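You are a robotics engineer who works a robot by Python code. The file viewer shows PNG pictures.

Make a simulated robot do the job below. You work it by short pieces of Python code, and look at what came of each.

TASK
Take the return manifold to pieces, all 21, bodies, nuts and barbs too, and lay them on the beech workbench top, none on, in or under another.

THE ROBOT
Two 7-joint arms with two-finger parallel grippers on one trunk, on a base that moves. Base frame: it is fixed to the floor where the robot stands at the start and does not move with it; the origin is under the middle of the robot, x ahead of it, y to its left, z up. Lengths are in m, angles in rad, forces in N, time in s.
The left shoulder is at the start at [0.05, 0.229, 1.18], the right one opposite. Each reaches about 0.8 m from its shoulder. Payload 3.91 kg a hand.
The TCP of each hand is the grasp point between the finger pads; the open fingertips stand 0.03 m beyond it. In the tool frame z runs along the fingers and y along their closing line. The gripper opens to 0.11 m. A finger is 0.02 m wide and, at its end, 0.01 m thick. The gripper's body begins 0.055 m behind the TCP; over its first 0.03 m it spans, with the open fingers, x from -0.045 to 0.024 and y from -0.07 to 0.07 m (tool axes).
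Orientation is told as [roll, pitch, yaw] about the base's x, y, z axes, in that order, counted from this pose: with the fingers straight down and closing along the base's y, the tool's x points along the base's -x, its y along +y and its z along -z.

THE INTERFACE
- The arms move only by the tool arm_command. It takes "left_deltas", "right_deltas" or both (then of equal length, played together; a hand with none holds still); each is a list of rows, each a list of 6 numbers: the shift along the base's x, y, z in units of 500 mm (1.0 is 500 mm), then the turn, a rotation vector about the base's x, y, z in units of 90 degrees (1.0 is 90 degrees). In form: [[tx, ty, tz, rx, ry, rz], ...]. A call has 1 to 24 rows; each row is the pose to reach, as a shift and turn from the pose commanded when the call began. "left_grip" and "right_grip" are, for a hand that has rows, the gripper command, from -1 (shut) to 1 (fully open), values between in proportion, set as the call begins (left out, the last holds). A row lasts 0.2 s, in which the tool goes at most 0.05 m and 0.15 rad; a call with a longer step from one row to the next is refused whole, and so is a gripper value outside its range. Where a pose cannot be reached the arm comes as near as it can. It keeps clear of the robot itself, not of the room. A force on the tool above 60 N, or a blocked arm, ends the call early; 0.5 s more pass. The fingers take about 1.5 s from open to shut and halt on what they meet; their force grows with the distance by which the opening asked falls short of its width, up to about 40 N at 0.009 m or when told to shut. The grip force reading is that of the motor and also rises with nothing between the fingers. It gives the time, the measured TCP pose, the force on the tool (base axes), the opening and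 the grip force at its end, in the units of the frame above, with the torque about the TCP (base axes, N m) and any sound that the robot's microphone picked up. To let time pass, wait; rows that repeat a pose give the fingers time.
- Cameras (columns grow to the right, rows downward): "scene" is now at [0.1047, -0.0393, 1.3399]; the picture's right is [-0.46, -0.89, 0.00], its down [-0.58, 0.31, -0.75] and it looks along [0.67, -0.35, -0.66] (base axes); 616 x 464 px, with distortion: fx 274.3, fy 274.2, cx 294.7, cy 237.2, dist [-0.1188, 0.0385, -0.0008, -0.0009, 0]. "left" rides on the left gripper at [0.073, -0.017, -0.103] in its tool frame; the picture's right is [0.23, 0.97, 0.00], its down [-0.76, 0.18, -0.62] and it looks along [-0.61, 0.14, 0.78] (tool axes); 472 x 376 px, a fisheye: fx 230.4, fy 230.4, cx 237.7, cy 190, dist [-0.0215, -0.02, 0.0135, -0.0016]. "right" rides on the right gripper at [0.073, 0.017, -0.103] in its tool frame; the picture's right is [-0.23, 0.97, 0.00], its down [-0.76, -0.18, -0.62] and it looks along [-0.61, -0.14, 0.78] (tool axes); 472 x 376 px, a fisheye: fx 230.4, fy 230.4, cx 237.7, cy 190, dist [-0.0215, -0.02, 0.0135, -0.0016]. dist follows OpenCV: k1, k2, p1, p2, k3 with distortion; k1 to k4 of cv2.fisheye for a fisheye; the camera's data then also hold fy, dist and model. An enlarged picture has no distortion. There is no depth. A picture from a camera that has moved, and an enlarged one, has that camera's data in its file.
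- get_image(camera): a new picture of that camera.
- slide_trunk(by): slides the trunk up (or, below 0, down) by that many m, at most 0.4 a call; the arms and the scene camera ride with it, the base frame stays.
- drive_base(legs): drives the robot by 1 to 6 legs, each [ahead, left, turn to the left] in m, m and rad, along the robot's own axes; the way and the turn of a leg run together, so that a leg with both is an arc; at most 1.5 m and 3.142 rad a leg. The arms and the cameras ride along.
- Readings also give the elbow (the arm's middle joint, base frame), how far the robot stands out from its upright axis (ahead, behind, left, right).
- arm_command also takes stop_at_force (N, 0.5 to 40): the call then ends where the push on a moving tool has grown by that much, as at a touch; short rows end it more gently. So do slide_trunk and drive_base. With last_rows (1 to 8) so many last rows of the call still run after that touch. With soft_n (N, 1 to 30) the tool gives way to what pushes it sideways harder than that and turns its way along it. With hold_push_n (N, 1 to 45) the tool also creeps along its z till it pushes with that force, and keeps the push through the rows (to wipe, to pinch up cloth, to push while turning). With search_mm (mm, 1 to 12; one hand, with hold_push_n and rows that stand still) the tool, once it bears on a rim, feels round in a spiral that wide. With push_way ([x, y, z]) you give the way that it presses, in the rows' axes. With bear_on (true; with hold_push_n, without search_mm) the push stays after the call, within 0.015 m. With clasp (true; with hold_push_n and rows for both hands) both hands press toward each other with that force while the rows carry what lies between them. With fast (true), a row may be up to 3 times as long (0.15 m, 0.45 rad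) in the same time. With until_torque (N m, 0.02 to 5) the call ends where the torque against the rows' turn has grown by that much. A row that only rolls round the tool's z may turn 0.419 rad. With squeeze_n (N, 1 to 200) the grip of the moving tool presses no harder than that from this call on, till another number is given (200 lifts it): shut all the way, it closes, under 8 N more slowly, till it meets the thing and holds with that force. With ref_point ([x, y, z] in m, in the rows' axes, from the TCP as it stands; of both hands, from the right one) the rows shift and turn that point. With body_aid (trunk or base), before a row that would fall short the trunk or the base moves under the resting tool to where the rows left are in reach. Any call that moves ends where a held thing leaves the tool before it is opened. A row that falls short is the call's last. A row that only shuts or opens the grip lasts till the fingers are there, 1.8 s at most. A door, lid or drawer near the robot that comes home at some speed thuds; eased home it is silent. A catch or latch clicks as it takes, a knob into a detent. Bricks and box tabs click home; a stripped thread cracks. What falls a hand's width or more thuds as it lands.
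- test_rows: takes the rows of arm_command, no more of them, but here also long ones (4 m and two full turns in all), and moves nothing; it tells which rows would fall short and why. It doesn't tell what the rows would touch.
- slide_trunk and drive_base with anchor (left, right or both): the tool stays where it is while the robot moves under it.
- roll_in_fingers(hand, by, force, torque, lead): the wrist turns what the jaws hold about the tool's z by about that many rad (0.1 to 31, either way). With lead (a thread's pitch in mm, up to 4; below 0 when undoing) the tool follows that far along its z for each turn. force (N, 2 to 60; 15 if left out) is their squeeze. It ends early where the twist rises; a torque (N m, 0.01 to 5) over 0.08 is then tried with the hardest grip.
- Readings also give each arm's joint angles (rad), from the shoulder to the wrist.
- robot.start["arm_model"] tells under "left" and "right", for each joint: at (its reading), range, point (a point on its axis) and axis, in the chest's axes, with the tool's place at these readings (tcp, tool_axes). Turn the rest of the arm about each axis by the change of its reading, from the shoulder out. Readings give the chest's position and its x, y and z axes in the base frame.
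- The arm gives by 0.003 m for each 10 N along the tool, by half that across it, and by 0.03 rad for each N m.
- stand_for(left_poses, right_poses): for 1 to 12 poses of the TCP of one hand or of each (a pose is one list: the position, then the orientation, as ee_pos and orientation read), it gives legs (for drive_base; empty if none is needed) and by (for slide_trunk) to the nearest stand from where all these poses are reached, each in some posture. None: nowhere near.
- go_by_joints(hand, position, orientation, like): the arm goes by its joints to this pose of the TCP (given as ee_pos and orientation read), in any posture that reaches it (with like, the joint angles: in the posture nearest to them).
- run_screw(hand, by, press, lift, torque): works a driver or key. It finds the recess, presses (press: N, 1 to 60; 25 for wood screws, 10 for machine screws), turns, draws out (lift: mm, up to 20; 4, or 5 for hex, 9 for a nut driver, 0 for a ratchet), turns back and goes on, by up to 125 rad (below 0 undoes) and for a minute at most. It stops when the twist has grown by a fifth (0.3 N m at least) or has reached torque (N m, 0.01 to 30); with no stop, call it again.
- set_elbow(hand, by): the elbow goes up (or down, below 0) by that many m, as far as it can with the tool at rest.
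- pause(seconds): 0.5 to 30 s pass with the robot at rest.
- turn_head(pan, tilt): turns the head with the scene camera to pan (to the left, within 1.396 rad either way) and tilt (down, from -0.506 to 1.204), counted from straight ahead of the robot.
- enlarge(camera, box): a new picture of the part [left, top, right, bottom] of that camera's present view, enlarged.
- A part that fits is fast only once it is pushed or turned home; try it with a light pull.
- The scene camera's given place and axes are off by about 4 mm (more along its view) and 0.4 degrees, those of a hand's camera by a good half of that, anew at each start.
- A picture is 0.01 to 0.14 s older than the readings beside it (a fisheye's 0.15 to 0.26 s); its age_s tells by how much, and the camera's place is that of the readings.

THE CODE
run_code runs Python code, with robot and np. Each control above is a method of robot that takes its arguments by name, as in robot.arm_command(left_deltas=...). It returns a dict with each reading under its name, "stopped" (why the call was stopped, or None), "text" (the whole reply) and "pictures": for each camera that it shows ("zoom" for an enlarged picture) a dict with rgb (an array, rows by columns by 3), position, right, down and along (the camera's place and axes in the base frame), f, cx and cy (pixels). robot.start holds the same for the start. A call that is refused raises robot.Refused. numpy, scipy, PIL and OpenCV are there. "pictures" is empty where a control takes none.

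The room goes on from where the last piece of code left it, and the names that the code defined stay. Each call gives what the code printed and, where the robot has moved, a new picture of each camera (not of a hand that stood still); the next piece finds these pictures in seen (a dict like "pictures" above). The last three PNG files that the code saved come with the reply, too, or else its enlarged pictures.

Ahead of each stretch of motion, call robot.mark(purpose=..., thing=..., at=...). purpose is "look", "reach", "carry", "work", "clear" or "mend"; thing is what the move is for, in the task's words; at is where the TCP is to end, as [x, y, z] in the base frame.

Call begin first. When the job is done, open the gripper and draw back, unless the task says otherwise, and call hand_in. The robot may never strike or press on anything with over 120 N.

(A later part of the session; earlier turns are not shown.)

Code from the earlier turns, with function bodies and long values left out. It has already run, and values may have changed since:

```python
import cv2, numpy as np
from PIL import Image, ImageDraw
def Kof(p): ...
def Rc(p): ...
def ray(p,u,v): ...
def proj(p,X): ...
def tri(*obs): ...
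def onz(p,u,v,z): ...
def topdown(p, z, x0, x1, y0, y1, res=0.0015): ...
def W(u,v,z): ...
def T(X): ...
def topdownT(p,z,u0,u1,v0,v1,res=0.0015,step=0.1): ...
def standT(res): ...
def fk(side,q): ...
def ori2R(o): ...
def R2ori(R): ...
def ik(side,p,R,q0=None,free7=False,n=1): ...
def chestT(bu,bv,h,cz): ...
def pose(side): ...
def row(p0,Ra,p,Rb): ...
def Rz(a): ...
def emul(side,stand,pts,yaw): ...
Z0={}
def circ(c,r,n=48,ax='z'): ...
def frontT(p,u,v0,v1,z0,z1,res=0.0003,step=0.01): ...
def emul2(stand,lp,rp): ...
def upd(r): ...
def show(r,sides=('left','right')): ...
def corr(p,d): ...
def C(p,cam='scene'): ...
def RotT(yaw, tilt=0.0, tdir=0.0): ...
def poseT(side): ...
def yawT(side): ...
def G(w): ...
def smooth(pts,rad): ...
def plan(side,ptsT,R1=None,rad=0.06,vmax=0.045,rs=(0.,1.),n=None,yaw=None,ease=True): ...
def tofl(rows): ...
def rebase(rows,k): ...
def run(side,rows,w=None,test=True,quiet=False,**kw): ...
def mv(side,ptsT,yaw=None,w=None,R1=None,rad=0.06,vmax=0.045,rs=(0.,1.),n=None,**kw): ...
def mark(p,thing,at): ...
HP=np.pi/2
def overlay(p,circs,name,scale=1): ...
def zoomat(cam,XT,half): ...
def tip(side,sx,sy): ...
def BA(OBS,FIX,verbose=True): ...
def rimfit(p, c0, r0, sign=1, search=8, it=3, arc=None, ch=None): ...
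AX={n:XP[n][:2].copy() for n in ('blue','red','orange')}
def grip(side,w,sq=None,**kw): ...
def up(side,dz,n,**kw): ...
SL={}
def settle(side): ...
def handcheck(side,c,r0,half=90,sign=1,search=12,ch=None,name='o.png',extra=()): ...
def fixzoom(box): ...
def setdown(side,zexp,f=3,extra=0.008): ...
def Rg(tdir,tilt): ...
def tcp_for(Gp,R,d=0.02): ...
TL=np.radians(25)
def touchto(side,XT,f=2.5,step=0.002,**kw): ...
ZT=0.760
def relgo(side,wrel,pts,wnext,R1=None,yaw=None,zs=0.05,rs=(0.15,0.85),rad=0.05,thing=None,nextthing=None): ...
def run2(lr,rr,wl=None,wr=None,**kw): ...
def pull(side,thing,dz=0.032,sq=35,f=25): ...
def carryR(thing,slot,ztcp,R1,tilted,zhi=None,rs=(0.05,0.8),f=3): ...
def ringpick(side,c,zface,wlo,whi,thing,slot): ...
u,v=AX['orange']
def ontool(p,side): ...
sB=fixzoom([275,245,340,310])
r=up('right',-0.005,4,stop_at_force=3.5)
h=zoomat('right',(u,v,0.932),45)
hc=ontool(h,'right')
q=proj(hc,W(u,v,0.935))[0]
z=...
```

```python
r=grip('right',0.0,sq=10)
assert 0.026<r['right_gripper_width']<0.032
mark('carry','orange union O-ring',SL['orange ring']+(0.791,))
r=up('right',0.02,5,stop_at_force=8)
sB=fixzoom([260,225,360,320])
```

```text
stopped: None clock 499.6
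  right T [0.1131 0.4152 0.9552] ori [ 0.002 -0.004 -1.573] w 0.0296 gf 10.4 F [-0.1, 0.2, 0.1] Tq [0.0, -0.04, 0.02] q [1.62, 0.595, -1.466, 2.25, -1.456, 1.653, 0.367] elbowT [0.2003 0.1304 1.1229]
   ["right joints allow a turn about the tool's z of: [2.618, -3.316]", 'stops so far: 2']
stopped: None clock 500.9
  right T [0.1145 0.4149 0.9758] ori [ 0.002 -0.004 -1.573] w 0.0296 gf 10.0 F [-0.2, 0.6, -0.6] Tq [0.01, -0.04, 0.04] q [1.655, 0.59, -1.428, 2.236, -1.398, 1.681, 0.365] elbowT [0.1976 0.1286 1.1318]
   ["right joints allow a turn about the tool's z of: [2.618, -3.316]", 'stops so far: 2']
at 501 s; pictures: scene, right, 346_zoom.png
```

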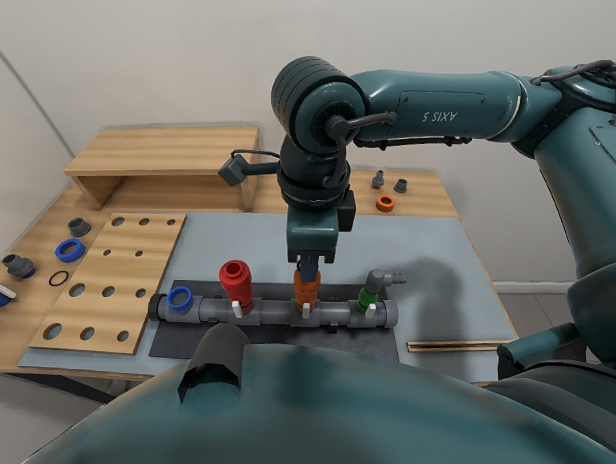

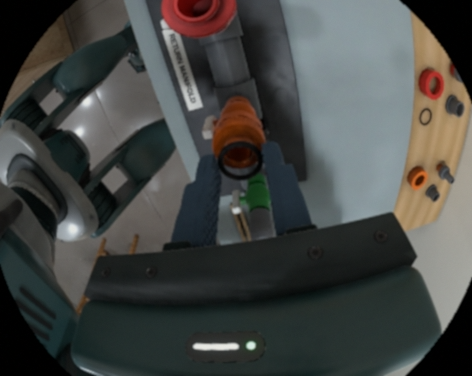

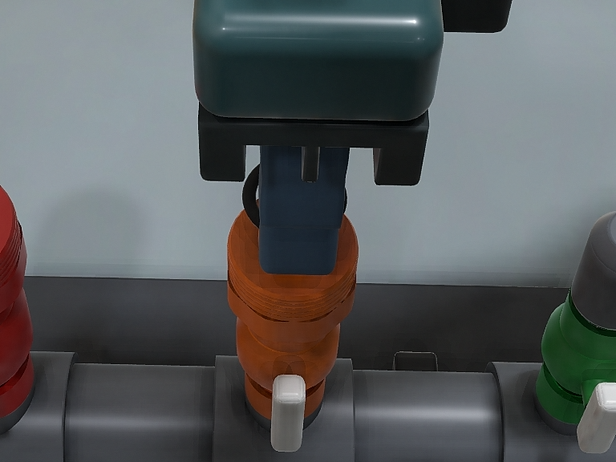

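```python
r=carryR('orange union O-ring',SL['orange ring'],0.790,RotT(4.65),False,f=3)
sB=fixzoom([210,235,330,320])
Image.fromarray(np.hstack([topdownT(C(sB),z,0.075,0.155,AX[n][1]-0.04,AX[n][1]+0.04,res=0.00014,step=0.01) for n,z in (('red',0.909),('orange',0.904))])).save('o.png')
```

```text
stopped: None clock 504.0
  right T [0.4462 0.1348 0.8015] ori [-0.001  0.002 -1.637] w 0.0296 gf 10.6 F [-0.1, 0.3, 0.6] Tq [0.0, 0.0, -0.02] q [1.312, 0.857, -1.494, 0.939, -1.635, 1.375, -1.15] elbowT [0.1632 0.0508 1.0498]
   ["right joints allow a turn about the tool's z of: [4.014, -1.745]", 'stops so far: 2']
stopped: stopped in row 4 (right hand): the force on the tool changed by as much as was asked; the commanded pose now lies on the row's line, as far along as the tool got clock 505.3
  right T [0.446  0.135  0.7901] ori [ 0.001  0.003 -1.639] w 0.0296 gf 10.5 F [0.1, -0.3, 1.3] Tq [0.0, 0.0, 0.03] q [1.292, 0.845, -1.494, 0.92, -1.635, 1.353, -1.157] elbowT [0.1622 0.0538 1.0475]
   ["right joints allow a turn about the tool's z of: [4.189, -1.745]", 'stops so far: 2', "stopped in row 4 (right hand): the force on the tool changed by as much as was asked; the commanded pose now lies on the row's line, as far along as the tool got"]
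at 505 s; pictures: scene, right, o.png
```

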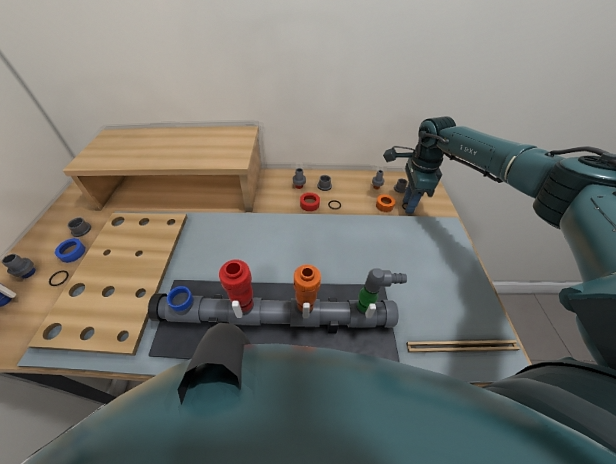

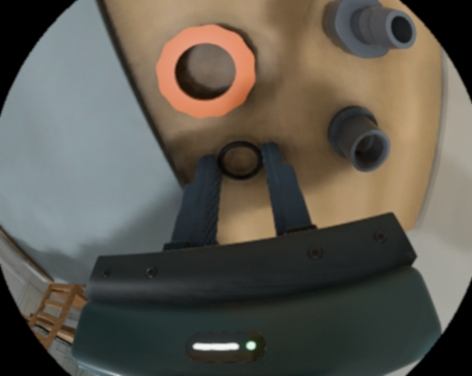

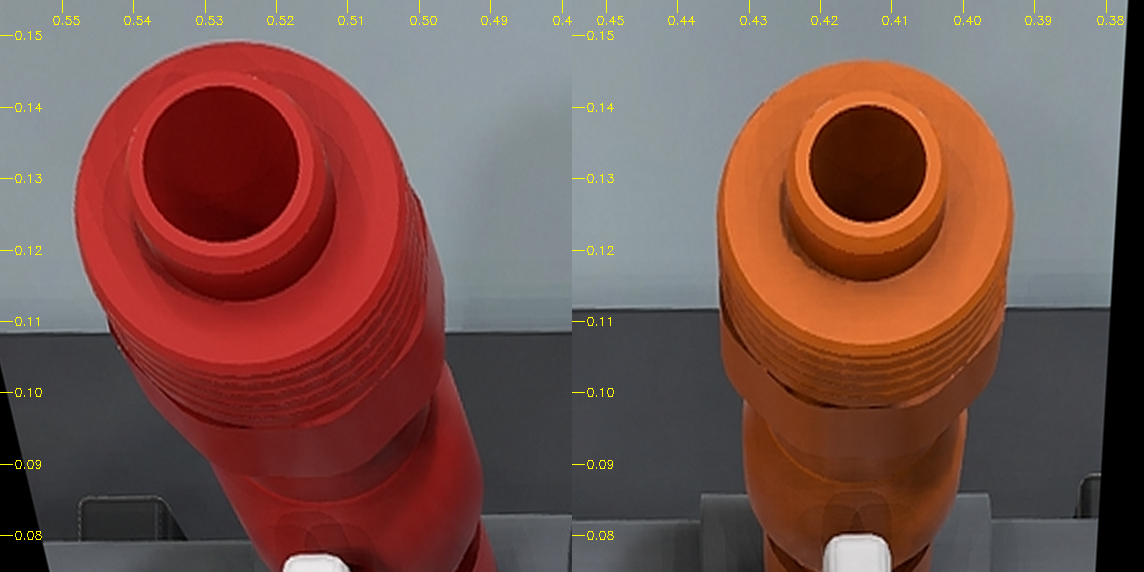

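```python
u,v=0.1128,0.4148; AX['orange']=np.array([u,v]); AX['red']=np.array([0.1125,0.519]); AX['green']=np.array([0.113,0.3153])
p,_=poseT('right'); Rt=Rg(2.356,TL); g=tcp_for((u,v,0.919),Rt)
r=relgo('right',0.04,[(p[0],p[1],0.90),(0.25,g[1]-0.03,1.025),(g[0],g[1],1.025),g],0.056,R1=Rt,thing='orange union O-ring',nextthing='orange union body',rs=(0.15,0.85))
assert not r['stopped'] and np.linalg.norm(poseT('right')[0]-g)<0.005
r,p=pull('right','orange union body',dz=0.034)
sB=fixzoom([260,225,360,320])
```

```text
stopped: None clock 509.9
  right T [0.1189 0.4077 0.9369] ori [-0.004  0.433 -0.784] w 0.0554 gf 0.0 F [-0.5, 0.1, -0.5] Tq [0.0, -0.04, 0.03] q [1.365, 0.845, -1.328, 2.203, -1.333, 1.405, -0.752] elbowT [0.1682 0.0565 1.0688]
   ["right joints allow a turn about the tool's z of: [3.84, -2.269]", 'stops so far: 2']
stopped: None clock 510.9
  right T [0.1186 0.4075 0.937 ] ori [-0.004  0.433 -0.784] w 0.039 gf 31.3 F [-0.3, 0.6, -0.2] Tq [0.0, 0.0, 0.0] q [1.365, 0.845, -1.328, 2.203, -1.332, 1.405, -0.752] elbowT [0.1682 0.0565 1.0688]
   ["right joints allow a turn about the tool's z of: [3.84, -2.269]", 'stops so far: 2']
stopped: None clock 512.9
  right T [0.119  0.4093 0.9709] ori [-0.004  0.433 -0.784] w 0.0389 gf 31.1 F [-0.1, 0.9, 0.0] Tq [0.02, -0.02, 0.04] q [1.438, 0.831, -1.292, 2.196, -1.248, 1.447, -0.721] elbowT [0.1712 0.0578 1.083 ]
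   ["right joints allow a turn about the tool's z of: [3.84, -2.269]", 'heard: pop', 'stops so far: 2']
at 513 s; pictures: scene, right, 359_zoom.png
```

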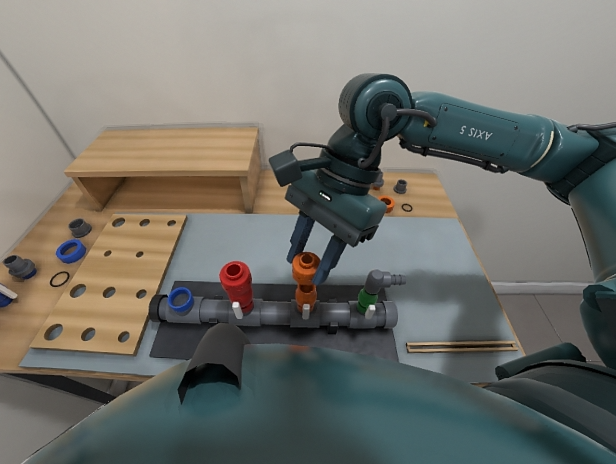

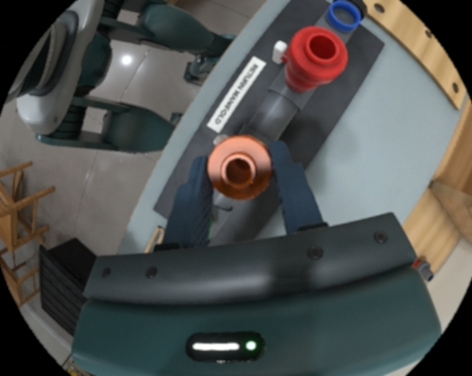

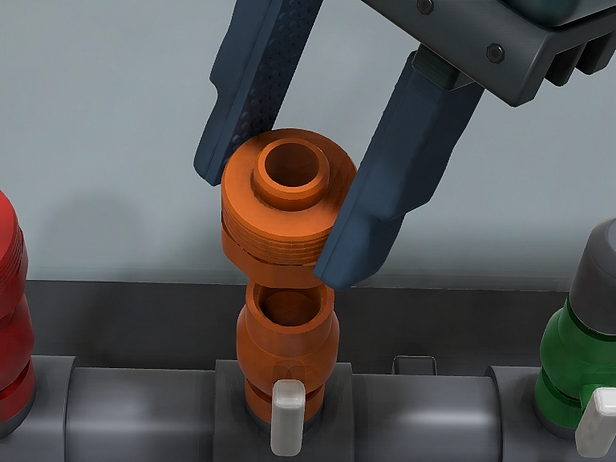

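```python
r=carryR('orange union body',SL['orange body'],ZT+0.0005+p[2]-0.8848,Rg(-0.05,TL),True,rs=(0.03,0.85))
assert r['stopped'] and 'as much as was asked' in r['stopped']
hz=zoomat('right',SL['orange body']+(0.78,),110)
```

```text
stopped: None clock 517.7
  right T [0.5161 0.0641 0.8259] ori [-0.006  0.439  3.09 ] w 0.0389 gf 30.9 F [0.1, -0.9, -0.8] Tq [-0.05, 0.0, 0.02] q [1.26, 0.969, -1.386, 0.93, -1.803, 0.988, 0.326] elbowT [0.1431 0.0211 1.0486]
   ["right joints allow a turn about the tool's z of: [2.618, -3.316]", 'stops so far: 2']
stopped: stopped in row 5 (right hand): the force on the tool changed by as much as was asked; the commanded pose now lies on the row's line, as far along as the tool got clock 519.3
  right T [0.5166 0.0635 0.813 ] ori [-0.006  0.439  3.09 ] w 0.0389 gf 30.8 F [0.4, 0.0, 0.5] Tq [-0.02, 0.0, 0.02] q [1.237, 0.955, -1.384, 0.906, -1.799, 0.962, 0.318] elbowT [0.1444 0.0253 1.0421]
   ["right joints allow a turn about the tool's z of: [2.618, -3.316]", 'stops so far: 2', "stopped in row 5 (right hand): the force on the tool changed by as much as was asked; the commanded pose now lies on the row's line, as far along as the tool got"]
at 519 s; pictures: scene, right, 365_zoom.png
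```

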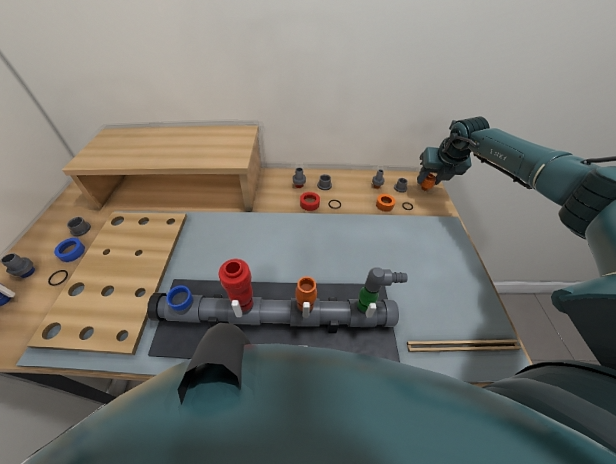

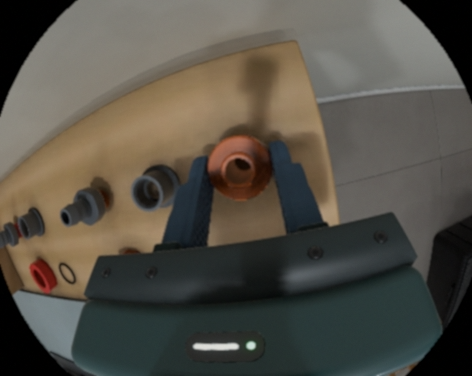

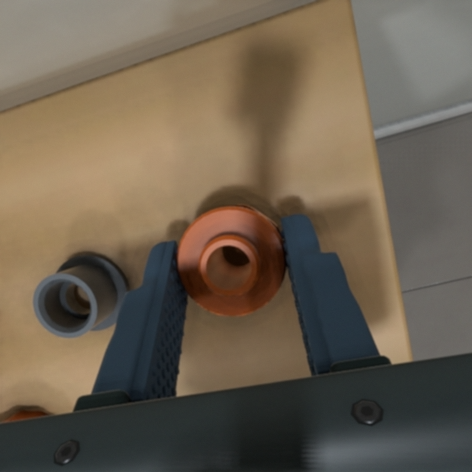

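```python
u,v=AX['red']; p,_=poseT('right'); Rt=Rg(0.785,TL); g=tcp_for((u,v,0.924),Rt)
r=relgo('right',0.052,[(p[0]-0.005,p[1],0.93),(0.25,g[1]-0.06,1.03),(g[0],g[1],1.03),g],0.061,R1=Rt,thing='orange union body',nextthing='red union body',rs=(0.15,0.85))
assert not r['stopped'] and np.linalg.norm(poseT('right')[0]-g)<0.005
r,p=pull('right','red union body',dz=0.034)
sB=fixzoom([190,225,290,320])
```

```text
stopped: None clock 524.6
  right T [0.1061 0.5145 0.9414] ori [ 0.005  0.436 -2.358] w 0.0608 gf 0.1 F [0.2, 0.3, 1.2] Tq [-0.02, 0.02, -0.01] q [1.552, 0.335, -1.504, 2.278, -1.977, 1.569, 1.421] elbowT [0.2087 0.2072 1.0959]
   ["right joints allow a turn about the tool's z of: [1.745, -4.538]", 'stops so far: 2']
stopped: None clock 525.6
  right T [0.1057 0.5124 0.9412] ori [ 0.007  0.437 -2.36 ] w 0.0438 gf 30.4 F [1.3, -3.4, 0.9] Tq [0.17, 0.04, 0.07] q [1.552, 0.339, -1.504, 2.279, -1.977, 1.573, 1.419] elbowT [0.21   0.2045 1.0983]
   ["right joints allow a turn about the tool's z of: [1.745, -4.538]", 'stops so far: 2']
stopped: None clock 527.6
  right T [0.1066 0.5135 0.9756] ori [ 0.007  0.437 -2.358] w 0.0438 gf 29.9 F [-0.5, -0.3, 0.2] Tq [0.0, 0.01, -0.03] q [1.609, 0.337, -1.421, 2.269, -1.871, 1.611, 1.4] elbowT [0.2085 0.2072 1.1144]
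   ["right joints allow a turn about the tool's z of: [1.745, -4.363]", 'heard: pop', 'stops so far: 2']
at 528 s; pictures: scene, right, 373_zoom.png
```

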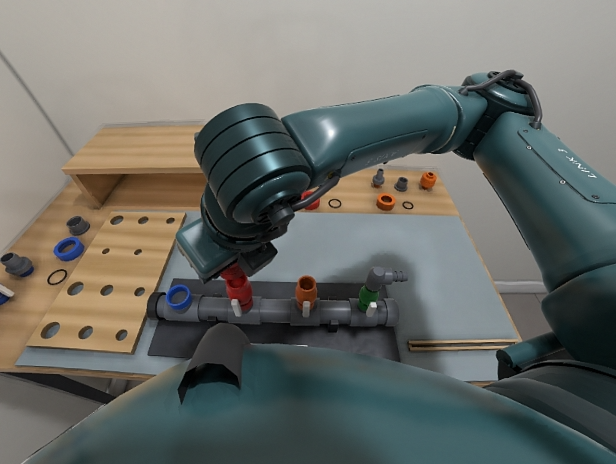

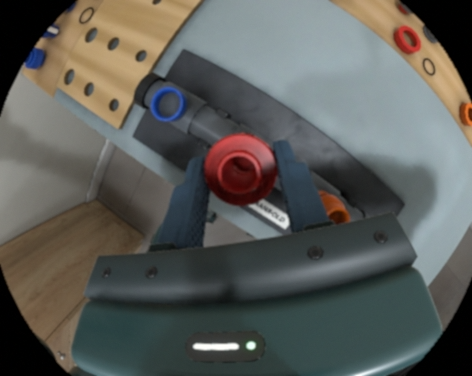

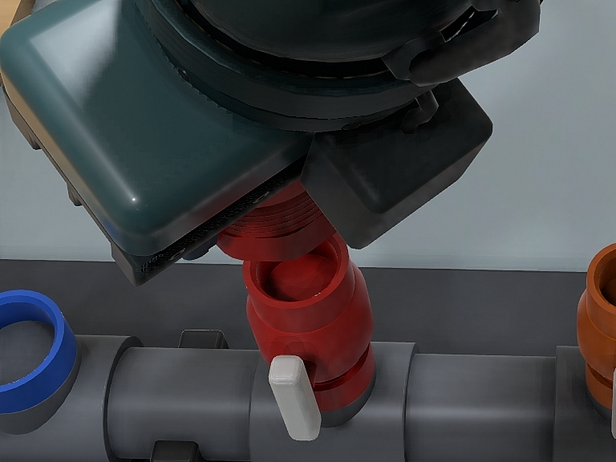

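```python
r=carryR('red union body',(0.525,0.283),ZT+0.0005+p[2]-0.8896,Rg(0.05,TL),True,rs=(0.03,0.85))
assert r['stopped'] and 'as much as was asked' in r['stopped']
sB=fixzoom([210,245,410,335]); pc=C(sB)
print(rimfit(pc,(0.111,0.5187,0.906),0.0138,search=4,sign=0),rimfit(pc,(0.1113,0.4147,0.901),0.0113,search=4,sign=0))
overlay(pc,[((0.111,0.5187,0.906),0.0165),((0.1113,0.4147,0.901),0.0138),((0.111,0.5187,0.873),0.0195),((0.1113,0.4147,0.871),0.0168)],'o.png',2)
```

```text
stopped: None clock 530.8
  right T [0.5147 0.2827 0.8239] ori [-0.005  0.44   3.193] w 0.0438 gf 30.3 F [0.0, 0.2, -0.3] Tq [0.02, -0.01, -0.02] q [1.328, 0.649, -1.48, 1.044, -1.988, 1.072, 0.707] elbowT [0.1871 0.1098 1.041 ]
   ["right joints allow a turn about the tool's z of: [2.443, -3.665]", 'stops so far: 2']
stopped: stopped in row 4 (right hand): the force on the tool changed by as much as was asked; the commanded pose now lies on the row's line, as far along as the tool got clock 532.2
  right T [0.516  0.2824 0.8121] ori [-0.008  0.441  3.189] w 0.0438 gf 30.5 F [-0.4, 0.2, 0.4] Tq [0.0, 0.03, 0.04] q [1.309, 0.637, -1.482, 1.018, -1.991, 1.049, 0.698] elbowT [0.191  0.1128 1.0348]
   ["right joints allow a turn about the tool's z of: [2.443, -3.665]", 'stops so far: 2', "stopped in row 4 (right hand): the force on the tool changed by as much as was asked; the commanded pose now lies on the row's line, as far along as the tool got"]
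(array([0.1109, 0.5188, 0.906 ]), np.float64(0.01408), 0.138) (array([0.1112, 0.4146, 0.901 ]), np.float64(0.01154), 0.03)
at 532 s; pictures: scene, right, o.png
```

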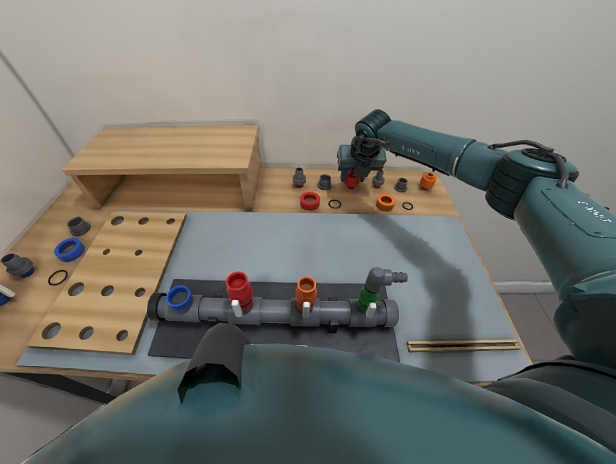

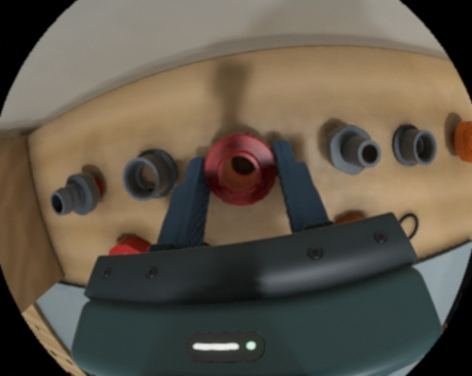

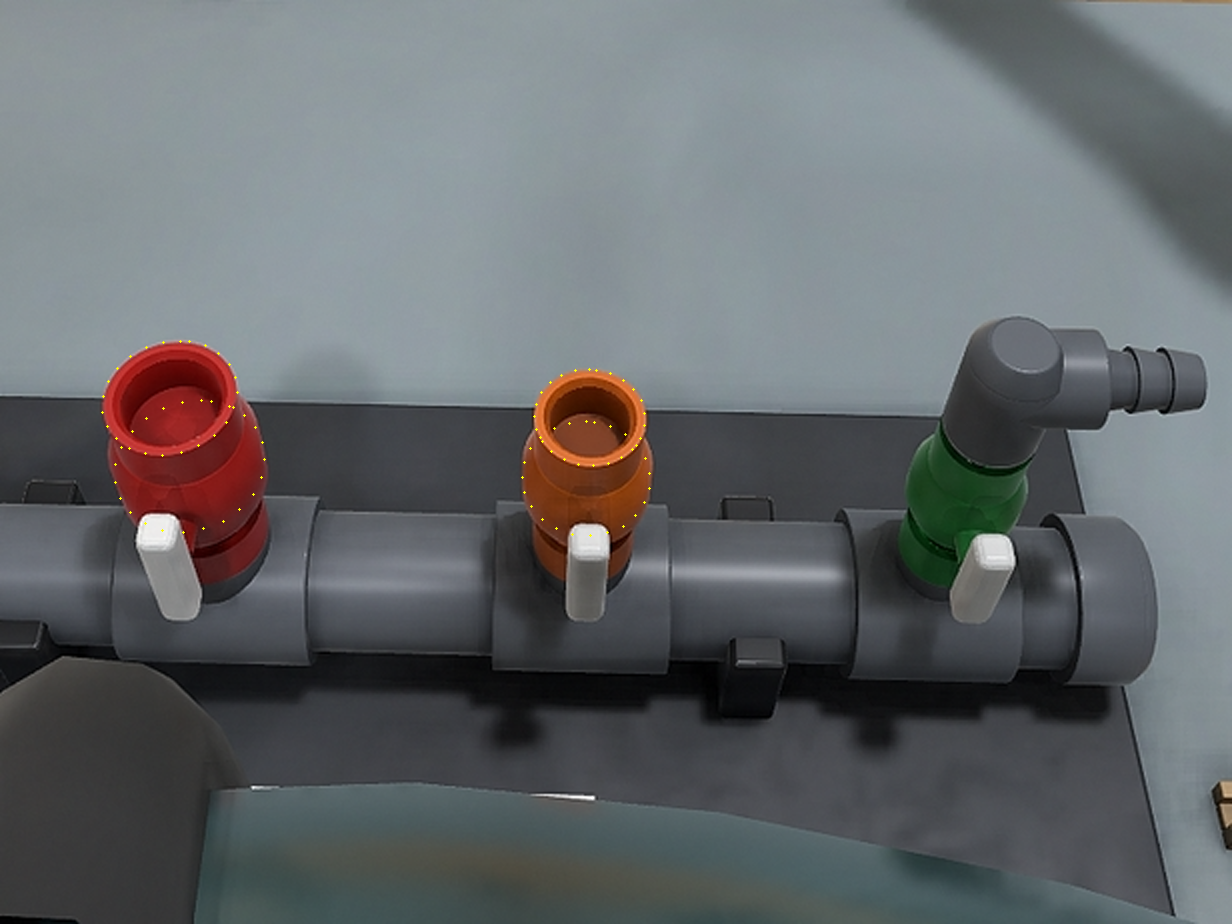

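```python
u,v=AX['red']; p,_=poseT('right'); g=np.array([u,v,0.9205])
r=relgo('right',0.054,[(p[0]-0.005,p[1],0.93),(0.25,v-0.04,1.0),(u,v,1.0),g],0.05,yaw=np.pi,thing='red union body',nextthing='red valve',rs=(0.15,0.85))
assert not r['stopped'] and np.linalg.norm(poseT('right')[0]-g)<0.005
r,p=pull('right','red valve',dz=0.034)
sB=fixzoom([190,235,290,330])
```

```text
stopped: None clock 536.8
  right T [0.1128 0.5194 0.9188] ori [ 0.005 -0.006  3.143] w 0.0499 gf 0.0 F [0.6, 0.0, -0.3] Tq [-0.01, 0.02, 0.07] q [1.592, 0.246, -1.559, 1.936, -1.538, 1.583, 1.96] elbowT [0.2091 0.2359 1.107 ]
   ["right joints allow a turn about the tool's z of: [1.047, -4.887]", 'stops so far: 2']
stopped: None clock 537.7
  right T [0.1132 0.5194 0.9187] ori [ 0.005 -0.006  3.143] w 0.0324 gf 30.9 F [0.1, -0.2, 0.7] Tq [-0.03, -0.01, 0.0] q [1.592, 0.246, -1.559, 1.936, -1.539, 1.583, 1.96] elbowT [0.2091 0.2359 1.107 ]
   ["right joints allow a turn about the tool's z of: [1.047, -4.887]", 'stops so far: 2']
stopped: None clock 539.7
  right T [0.1127 0.5197 0.9543] ori [ 0.005 -0.006  3.143] w 0.0324 gf 30.9 F [0.2, 0.7, -0.8] Tq [-0.01, -0.02, -0.01] q [1.648, 0.246, -1.497, 1.927, -1.461, 1.634, 1.958] elbowT [0.2112 0.2337 1.1233]
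   ["right joints allow a turn about the tool's z of: [1.047, -4.887]", 'heard: pop', 'stops so far: 2']
at 540 s; pictures: scene, right, 386_zoom.png
```

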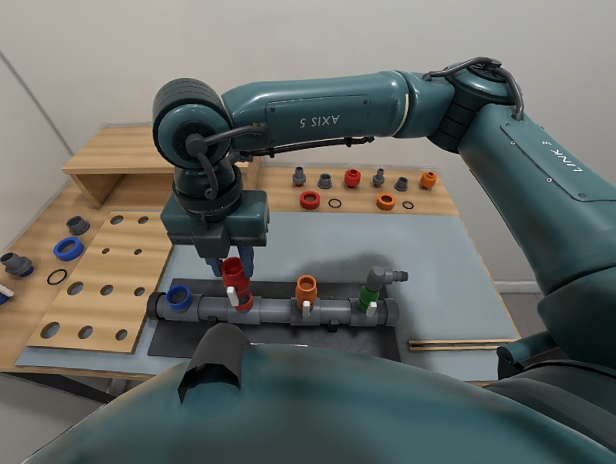

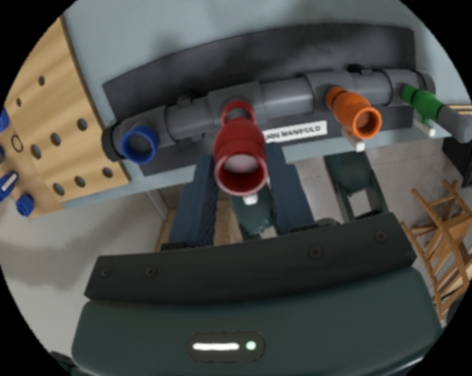

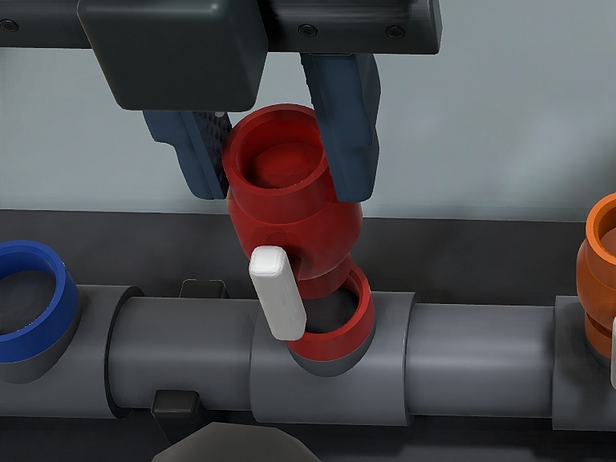

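```python
r=carryR('red valve',(0.452,0.268),ZT+0.0005+p[2]-0.8352,RotT(np.pi+0.1),False)
assert r['stopped'] and 'as much as was asked' in r['stopped']
hz=zoomat('right',(0.452,0.268,0.81),110)
```

```text
stopped: None clock 542.7
  right T [0.4539 0.2667 0.8563] ori [0.003 0.    3.241] w 0.0324 gf 31.0 F [-0.2, 0.7, -1.4] Tq [-0.01, -0.01, 0.02] q [1.452, 0.632, -1.539, 0.953, -1.63, 1.485, 0.492] elbowT [0.1963 0.1169 1.0766]
   ["right joints allow a turn about the tool's z of: [2.443, -3.491]", 'stops so far: 2']
stopped: stopped in row 5 (right hand): the force on the tool changed by as much as was asked; the commanded pose now lies on the row's line, as far along as the tool got clock 544.2
  right T [0.4526 0.2675 0.8446] ori [0.003 0.    3.241] w 0.0324 gf 30.7 F [-0.4, 0.7, 0.0] Tq [0.02, 0.01, 0.01] q [1.431, 0.632, -1.541, 0.958, -1.635, 1.463, 0.499] elbowT [0.1967 0.1166 1.0659]
   ["right joints allow a turn about the tool's z of: [2.443, -3.491]", 'stops so far: 2', "stopped in row 5 (right hand): the force on the tool changed by as much as was asked; the commanded pose now lies on the row's line, as far along as the tool got"]
at 544 s; pictures: scene, right, 392_zoom.png
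```

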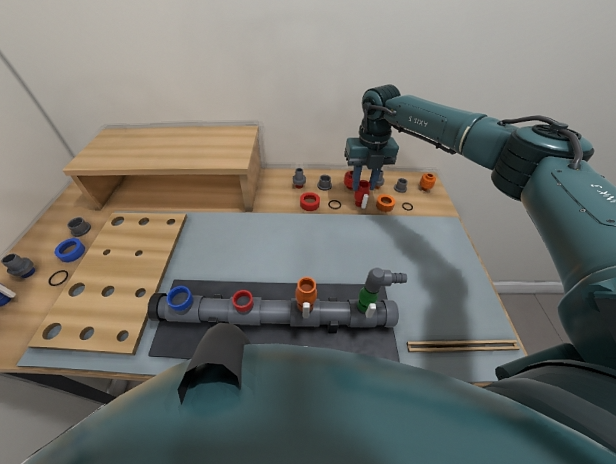

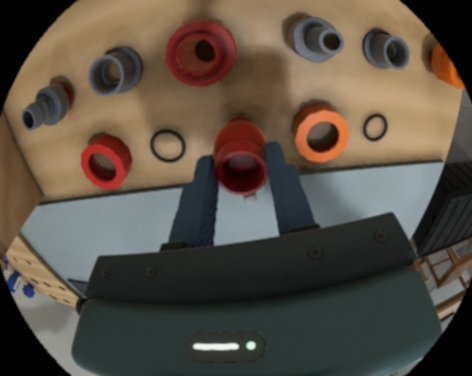

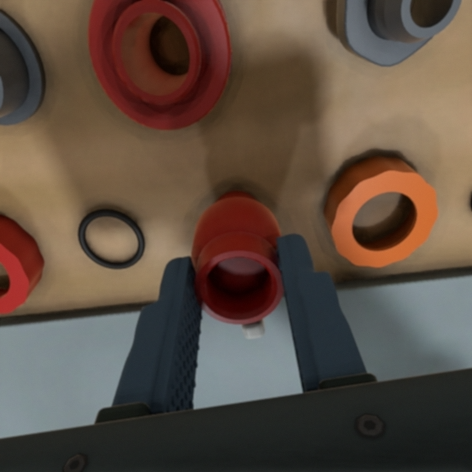

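```python
u,v=AX['orange']; p,_=poseT('right'); g=np.array([u,v,0.9165])
r=relgo('right',0.046,[(p[0],p[1],0.94),(0.25,v-0.03,1.0),(u,v,1.0),g],0.046,yaw=np.pi,thing='red valve',nextthing='orange valve',rs=(0.15,0.85))
assert not r['stopped'] and np.linalg.norm(poseT('right')[0]-g)<0.005
r,p=pull('right','orange valve',dz=0.034)
sB=fixzoom([260,235,360,330])
```

```text
stopped: None clock 548.3
  right T [0.1123 0.4129 0.9152] ori [-0.006  0.     3.144] w 0.0462 gf 0.0 F [-0.2, 0.6, 0.1] Tq [0.02, -0.02, -0.01] q [1.546, 0.604, -1.539, 2.267, -1.578, 1.592, 1.93] elbowT [0.1976 0.1236 1.1007]
   ["right joints allow a turn about the tool's z of: [1.047, -4.887]", 'stops so far: 2']
stopped: None clock 549.3
  right T [0.1122 0.4134 0.9151] ori [-0.007  0.     3.145] w 0.0269 gf 31.2 F [0.2, 2.8, 0.4] Tq [-0.02, 0.04, -0.02] q [1.545, 0.606, -1.539, 2.269, -1.58, 1.59, 1.932] elbowT [0.1976 0.1236 1.1007]
   ["right joints allow a turn about the tool's z of: [1.047, -4.887]", 'stops so far: 2']
stopped: None clock 551.3
  right T [0.1116 0.4134 0.9505] ori [-0.009  0.002  3.145] w 0.0269 gf 31.0 F [-0.1, -1.0, 0.0] Tq [0.0, -0.01, 0.05] q [1.611, 0.604, -1.484, 2.262, -1.478, 1.627, 1.93] elbowT [0.2006 0.1232 1.1175]
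   ["right joints allow a turn about the tool's z of: [1.047, -4.887]", 'heard: pop', 'stops so far: 2']
at 551 s; pictures: scene, right, 400_zoom.png
```

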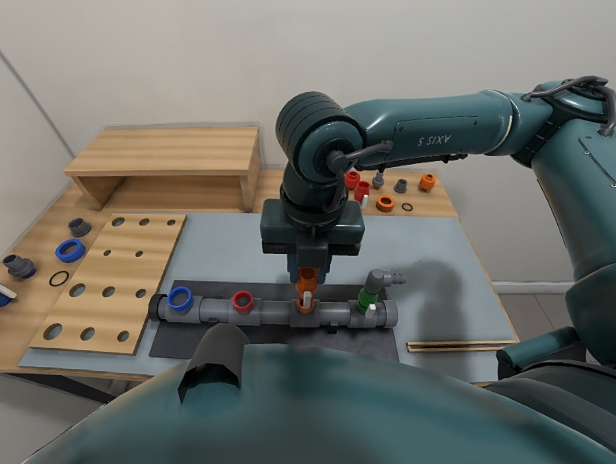

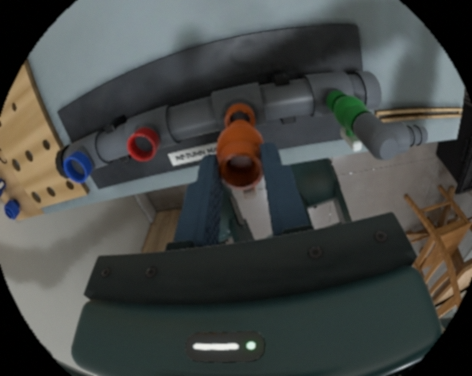

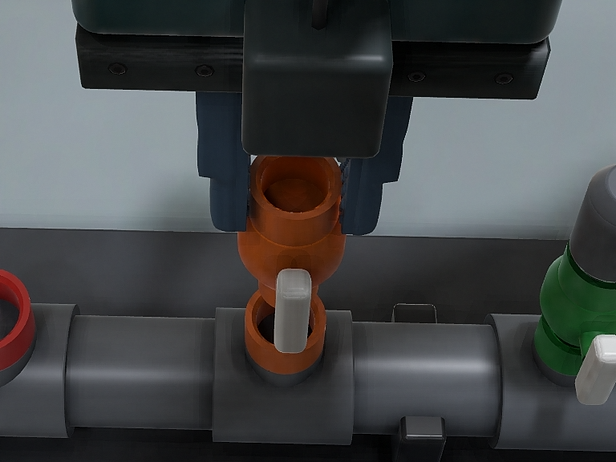

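```python
SL['orange valve']=(0.452,0.083)
r=carryR('orange valve',SL['orange valve'],ZT+0.0005+p[2]-0.8348,RotT(np.pi-0.1),False)
assert r['stopped'] and 'as much as was asked' in r['stopped']
sB=fixzoom([340,255,420,335]); pc=C(sB)
Image.fromarray(frontT(C(Z0['og']),0.1116,0.24,0.36,0.81,0.96,res=0.0002)).save('o2.png')
overlay(pc,[((0.1116,0.3153,0.9357),0.0075),((0.1116,0.3153,0.899),0.0117),((0.1116,0.3153,0.869),0.0148),((0.1116,0.3153,0.849),0.0117),((0.1116,0.2925,0.9235),0.0115,'v'),((0.1116,0.270,0.9235),0.006,'v')],'o.png',2)
```

```text
stopped: None clock 554.5
  right T [0.4504 0.0827 0.8508] ori [ 0.009 -0.003  3.045] w 0.0269 gf 31.7 F [0.3, 0.5, 0.0] Tq [0.0, 0.01, 0.0] q [1.405, 0.922, -1.491, 0.883, -1.623, 1.473, 0.33] elbowT [0.1572 0.0352 1.0717]
   ["right joints allow a turn about the tool's z of: [2.618, -3.316]", 'stops so far: 2']
stopped: stopped in row 4 (right hand): the force on the tool changed by as much as was asked; the commanded pose now lies on the row's line, as far along as the tool got clock 555.9
  right T [0.4525 0.0841 0.8399] ori [ 0.009 -0.003  3.045] w 0.0269 gf 31.2 F [-0.2, -0.3, 0.8] Tq [0.04, -0.03, 0.0] q [1.384, 0.904, -1.489, 0.857, -1.621, 1.45, 0.319] elbowT [0.16   0.0424 1.0686]
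   ["right joints allow a turn about the tool's z of: [2.618, -3.316]", 'stops so far: 2', "stopped in row 4 (right hand): the force on the tool changed by as much as was asked; the commanded pose now lies on the row's line, as far along as the tool got"]
at 556 s; pictures: scene, right, o2.png, o.png
```

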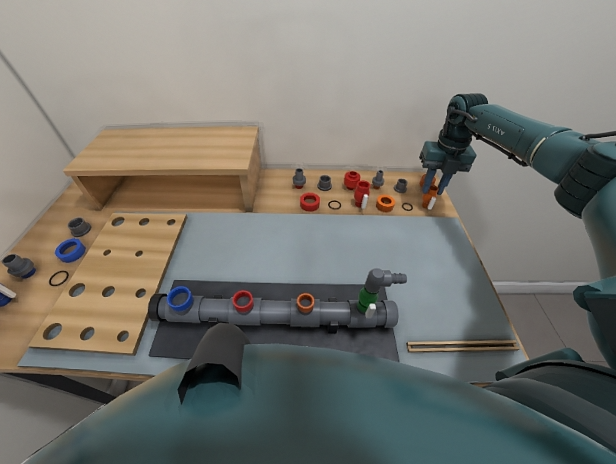

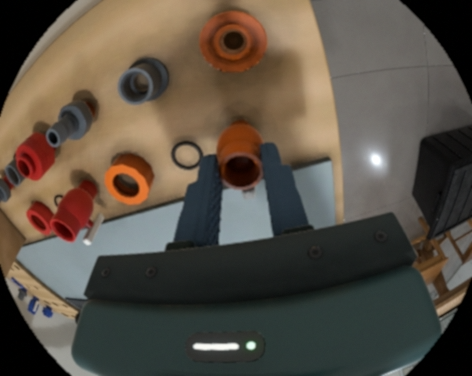

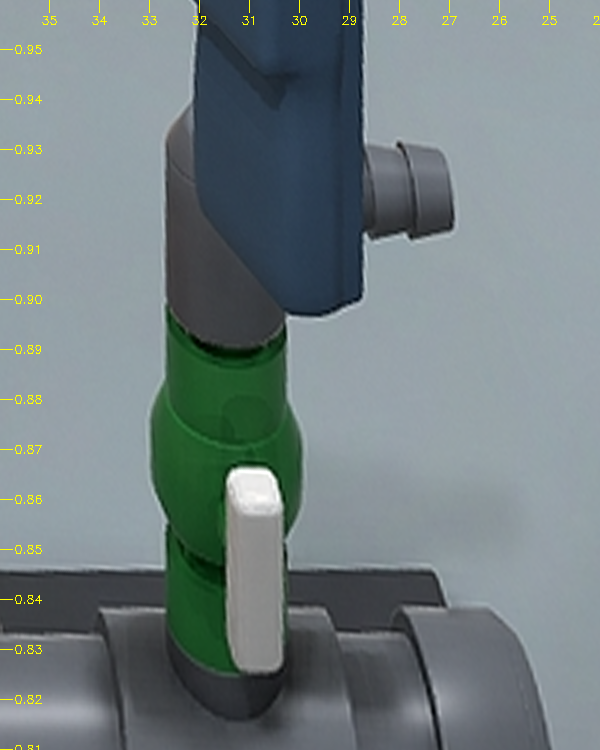

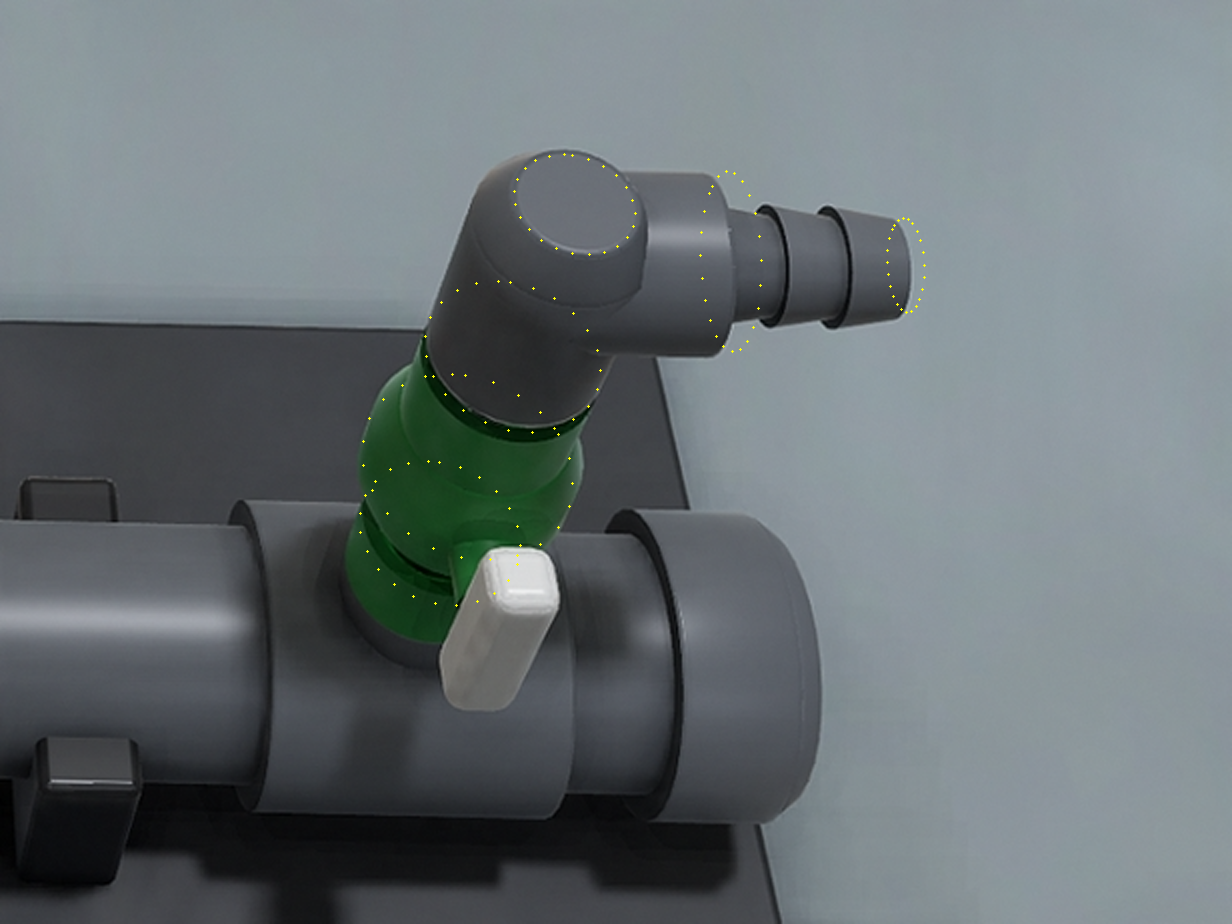

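```python
u,v=AX['green']; p,_=poseT('right'); pl,_=poseT('left')
g=np.array([u,v-0.002,0.933])
lr=plan('left',[(pl[0],pl[1]-0.12,1.0),(u,v+0.06,1.02),(g[0],g[1],1.01),g],yaw=HP,rad=0.05)
mark('clear','orange valve',(0.38,0.085,0.99))
r=grip('right',0.042)
rr=plan('right',[(p[0],p[1],0.94),(0.38,0.085,0.99)],yaw=yawT('right'),vmax=0.03)
mark('reach','green branch elbow',g)
r=run2(lr,rr,wl=0.042)
settle('left')
h=zoomat('left',(u,v,0.925),80); hc=ontool(h,'left')
overlay(hc,[((u,v,0.9357),0.0075),((u,v,0.8995),0.012)],'o.png',1.5)
```

```text
stopped: None clock 556.5
  right T [0.4525 0.0841 0.8399] ori [ 0.009 -0.003  3.045] w 0.0423 gf 0.1 F [0.1, -0.9, -1.0] Tq [-0.03, -0.01, -0.03] q [1.384, 0.906, -1.491, 0.857, -1.621, 1.45, 0.319] elbowT [0.16   0.0424 1.0686]
   ["right joints allow a turn about the tool's z of: [2.618, -3.316]", 'stops so far: 2']
stopped: None clock 561.0
  left T [0.1142 0.3138 0.9346] ori [ 0.    -0.005  1.575] w 0.0418 gf 0.1 F [-0.3, 0.0, 0.0] Tq [-0.03, 0.02, -0.01] q [1.677, -0.326, -1.581, 1.485, -1.468, 1.539, -0.03] elbowT [0.0822 0.6106 1.1343]
  right T [0.3808 0.0853 0.9891] ori [-0.001 -0.001  3.038] w 0.0423 gf 0.0 F [0.8, 0.2, -0.1] Tq [0.01, 0.0, -0.02] q [1.634, 1.173, -1.407, 1.347, -1.597, 1.792, 0.55] elbowT [ 0.1064 -0.027   1.1146]
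   ["left joints allow a turn about the tool's z of: [2.967, -3.142]", "right joints allow a turn about the tool's z of: [2.443, -3.491]", 'stops so far: 2']
at 561 s; pictures: scene, right, left, o.png
```

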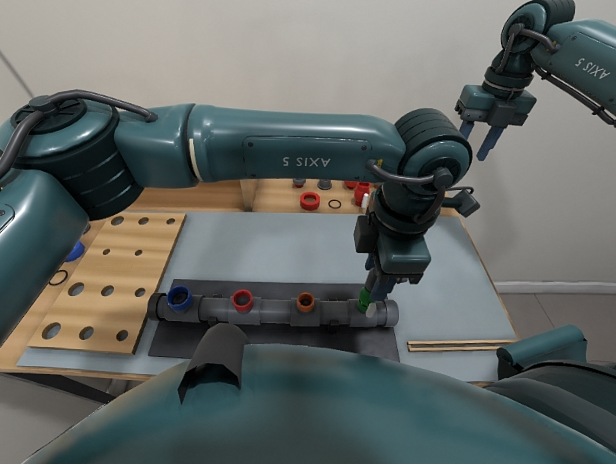

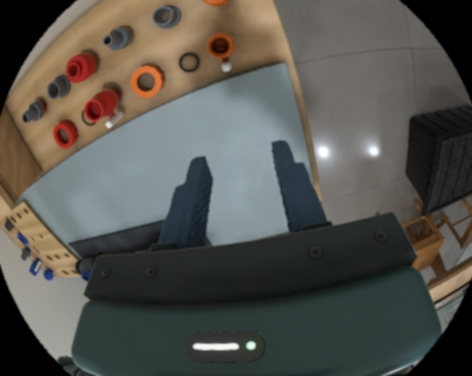

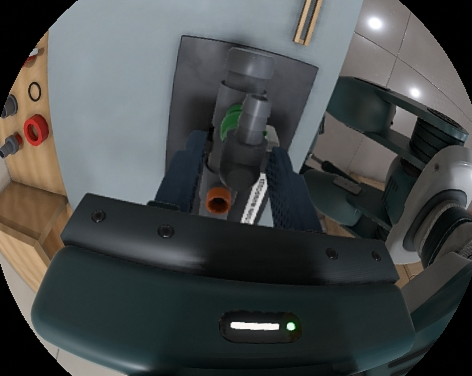

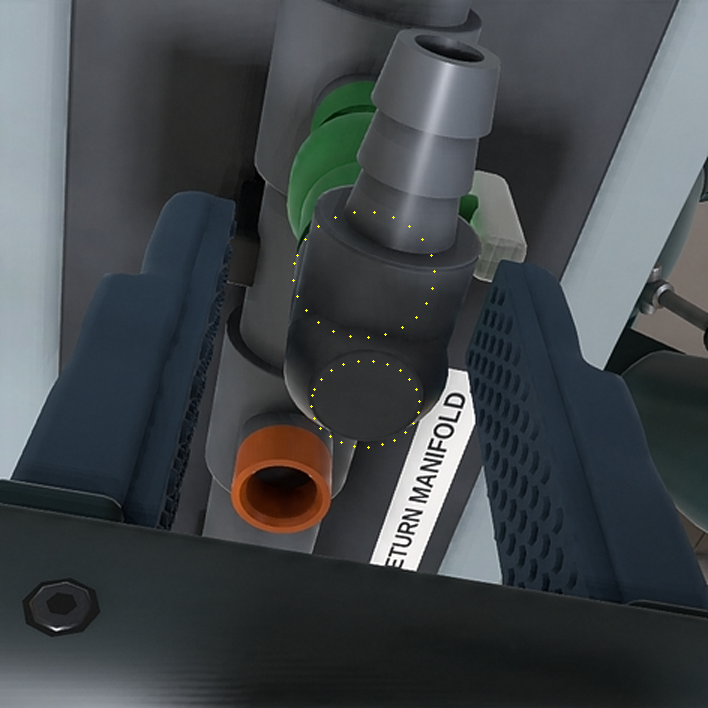

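```python
r,p=pull('left','green branch elbow',dz=0.034)
sB=fixzoom([335,245,425,335])
```

```text
stopped: None clock 562.6
  left T [0.1132 0.3133 0.9342] ori [ 0.002 -0.003  1.573] w 0.0228 gf 31.5 F [-3.7, 2.4, 0.3] Tq [0.0, 0.02, -0.02] q [1.677, -0.325, -1.58, 1.489, -1.464, 1.539, -0.03] elbowT [0.0858 0.613  1.1335]
   ["left joints allow a turn about the tool's z of: [2.967, -3.142]", 'stops so far: 2']
stopped: None clock 564.7
  left T [0.1138 0.3138 0.9704] ori [ 0.002 -0.003  1.573] w 0.0228 gf 30.9 F [-0.6, -0.1, -0.2] Tq [-0.01, 0.01, 0.0] q [1.733, -0.323, -1.513, 1.475, -1.417, 1.595, -0.037] elbowT [0.0853 0.6105 1.1495]
   ["left joints allow a turn about the tool's z of: [2.967, -3.142]", 'heard: pop', 'stops so far: 2']
at 565 s; pictures: scene, left, 416_zoom.png
```

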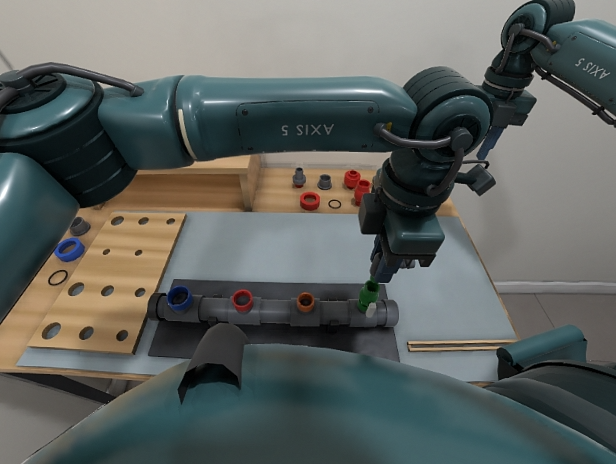

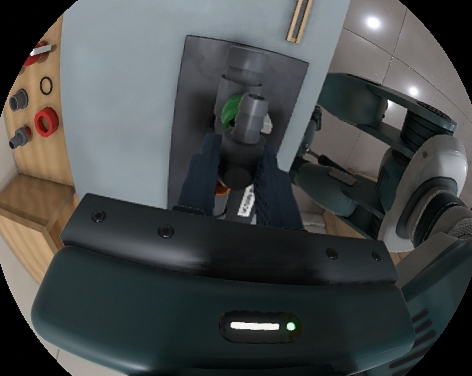

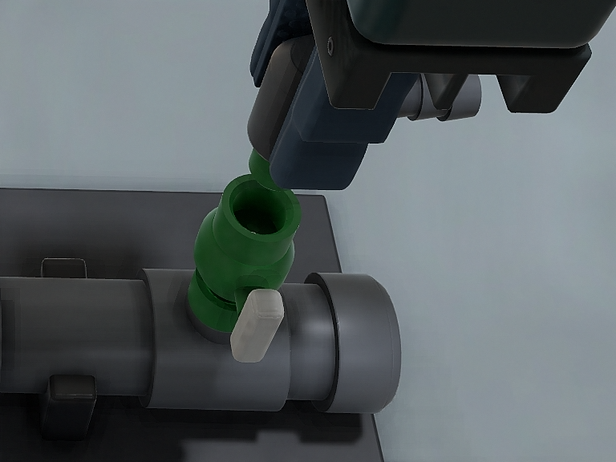

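```python
SL['elbow']=(0.102,0.974); su,sv=SL['elbow']
mark('carry','green branch elbow',(su,sv,0.814))
r=mv('left',[(u,v+0.07,0.985),(su,sv-0.09,0.95),(su,sv,0.90),(su,sv,0.827)],yaw=np.pi,rad=0.05,rs=(0.1,0.8))
r=setdown('left',0.814)
settle('left')
hz=zoomat('left',(su+0.02,sv,0.80),110)
```

```text
stopped: None clock 568.8
  left T [0.1002 0.9749 0.8262] ori [-0.004  0.     3.132] w 0.0228 gf 31.3 F [0.3, 1.0, -1.2] Tq [0.01, -0.01, 0.01] q [1.415, 1.255, -1.665, 1.531, -1.613, 1.328, 0.003] elbowT [-0.1903  0.9576  1.0872]
   ["left joints allow a turn about the tool's z of: [2.967, -2.967]", 'stops so far: 2']
stopped: stopped in row 5 (left hand): the force on the tool changed by as much as was asked; the commanded pose now lies on the row's line, as far along as the tool got clock 570.2
  left T [0.1017 0.9747 0.8131] ori [-0.004  0.     3.132] w 0.0228 gf 31.3 F [-1.0, 0.0, 1.4] Tq [0.01, 0.02, 0.01] q [1.391, 1.244, -1.669, 1.517, -1.618, 1.302, 0.002] elbowT [-0.185   0.9569  1.083 ]
   ["left joints allow a turn about the tool's z of: [2.967, -2.967]", 'stops so far: 2', "stopped in row 5 (left hand): the force on the tool changed by as much as was asked; the commanded pose now lies on the row's line, as far along as the tool got"]
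at 571 s; pictures: scene, left, 423_zoom.png
```

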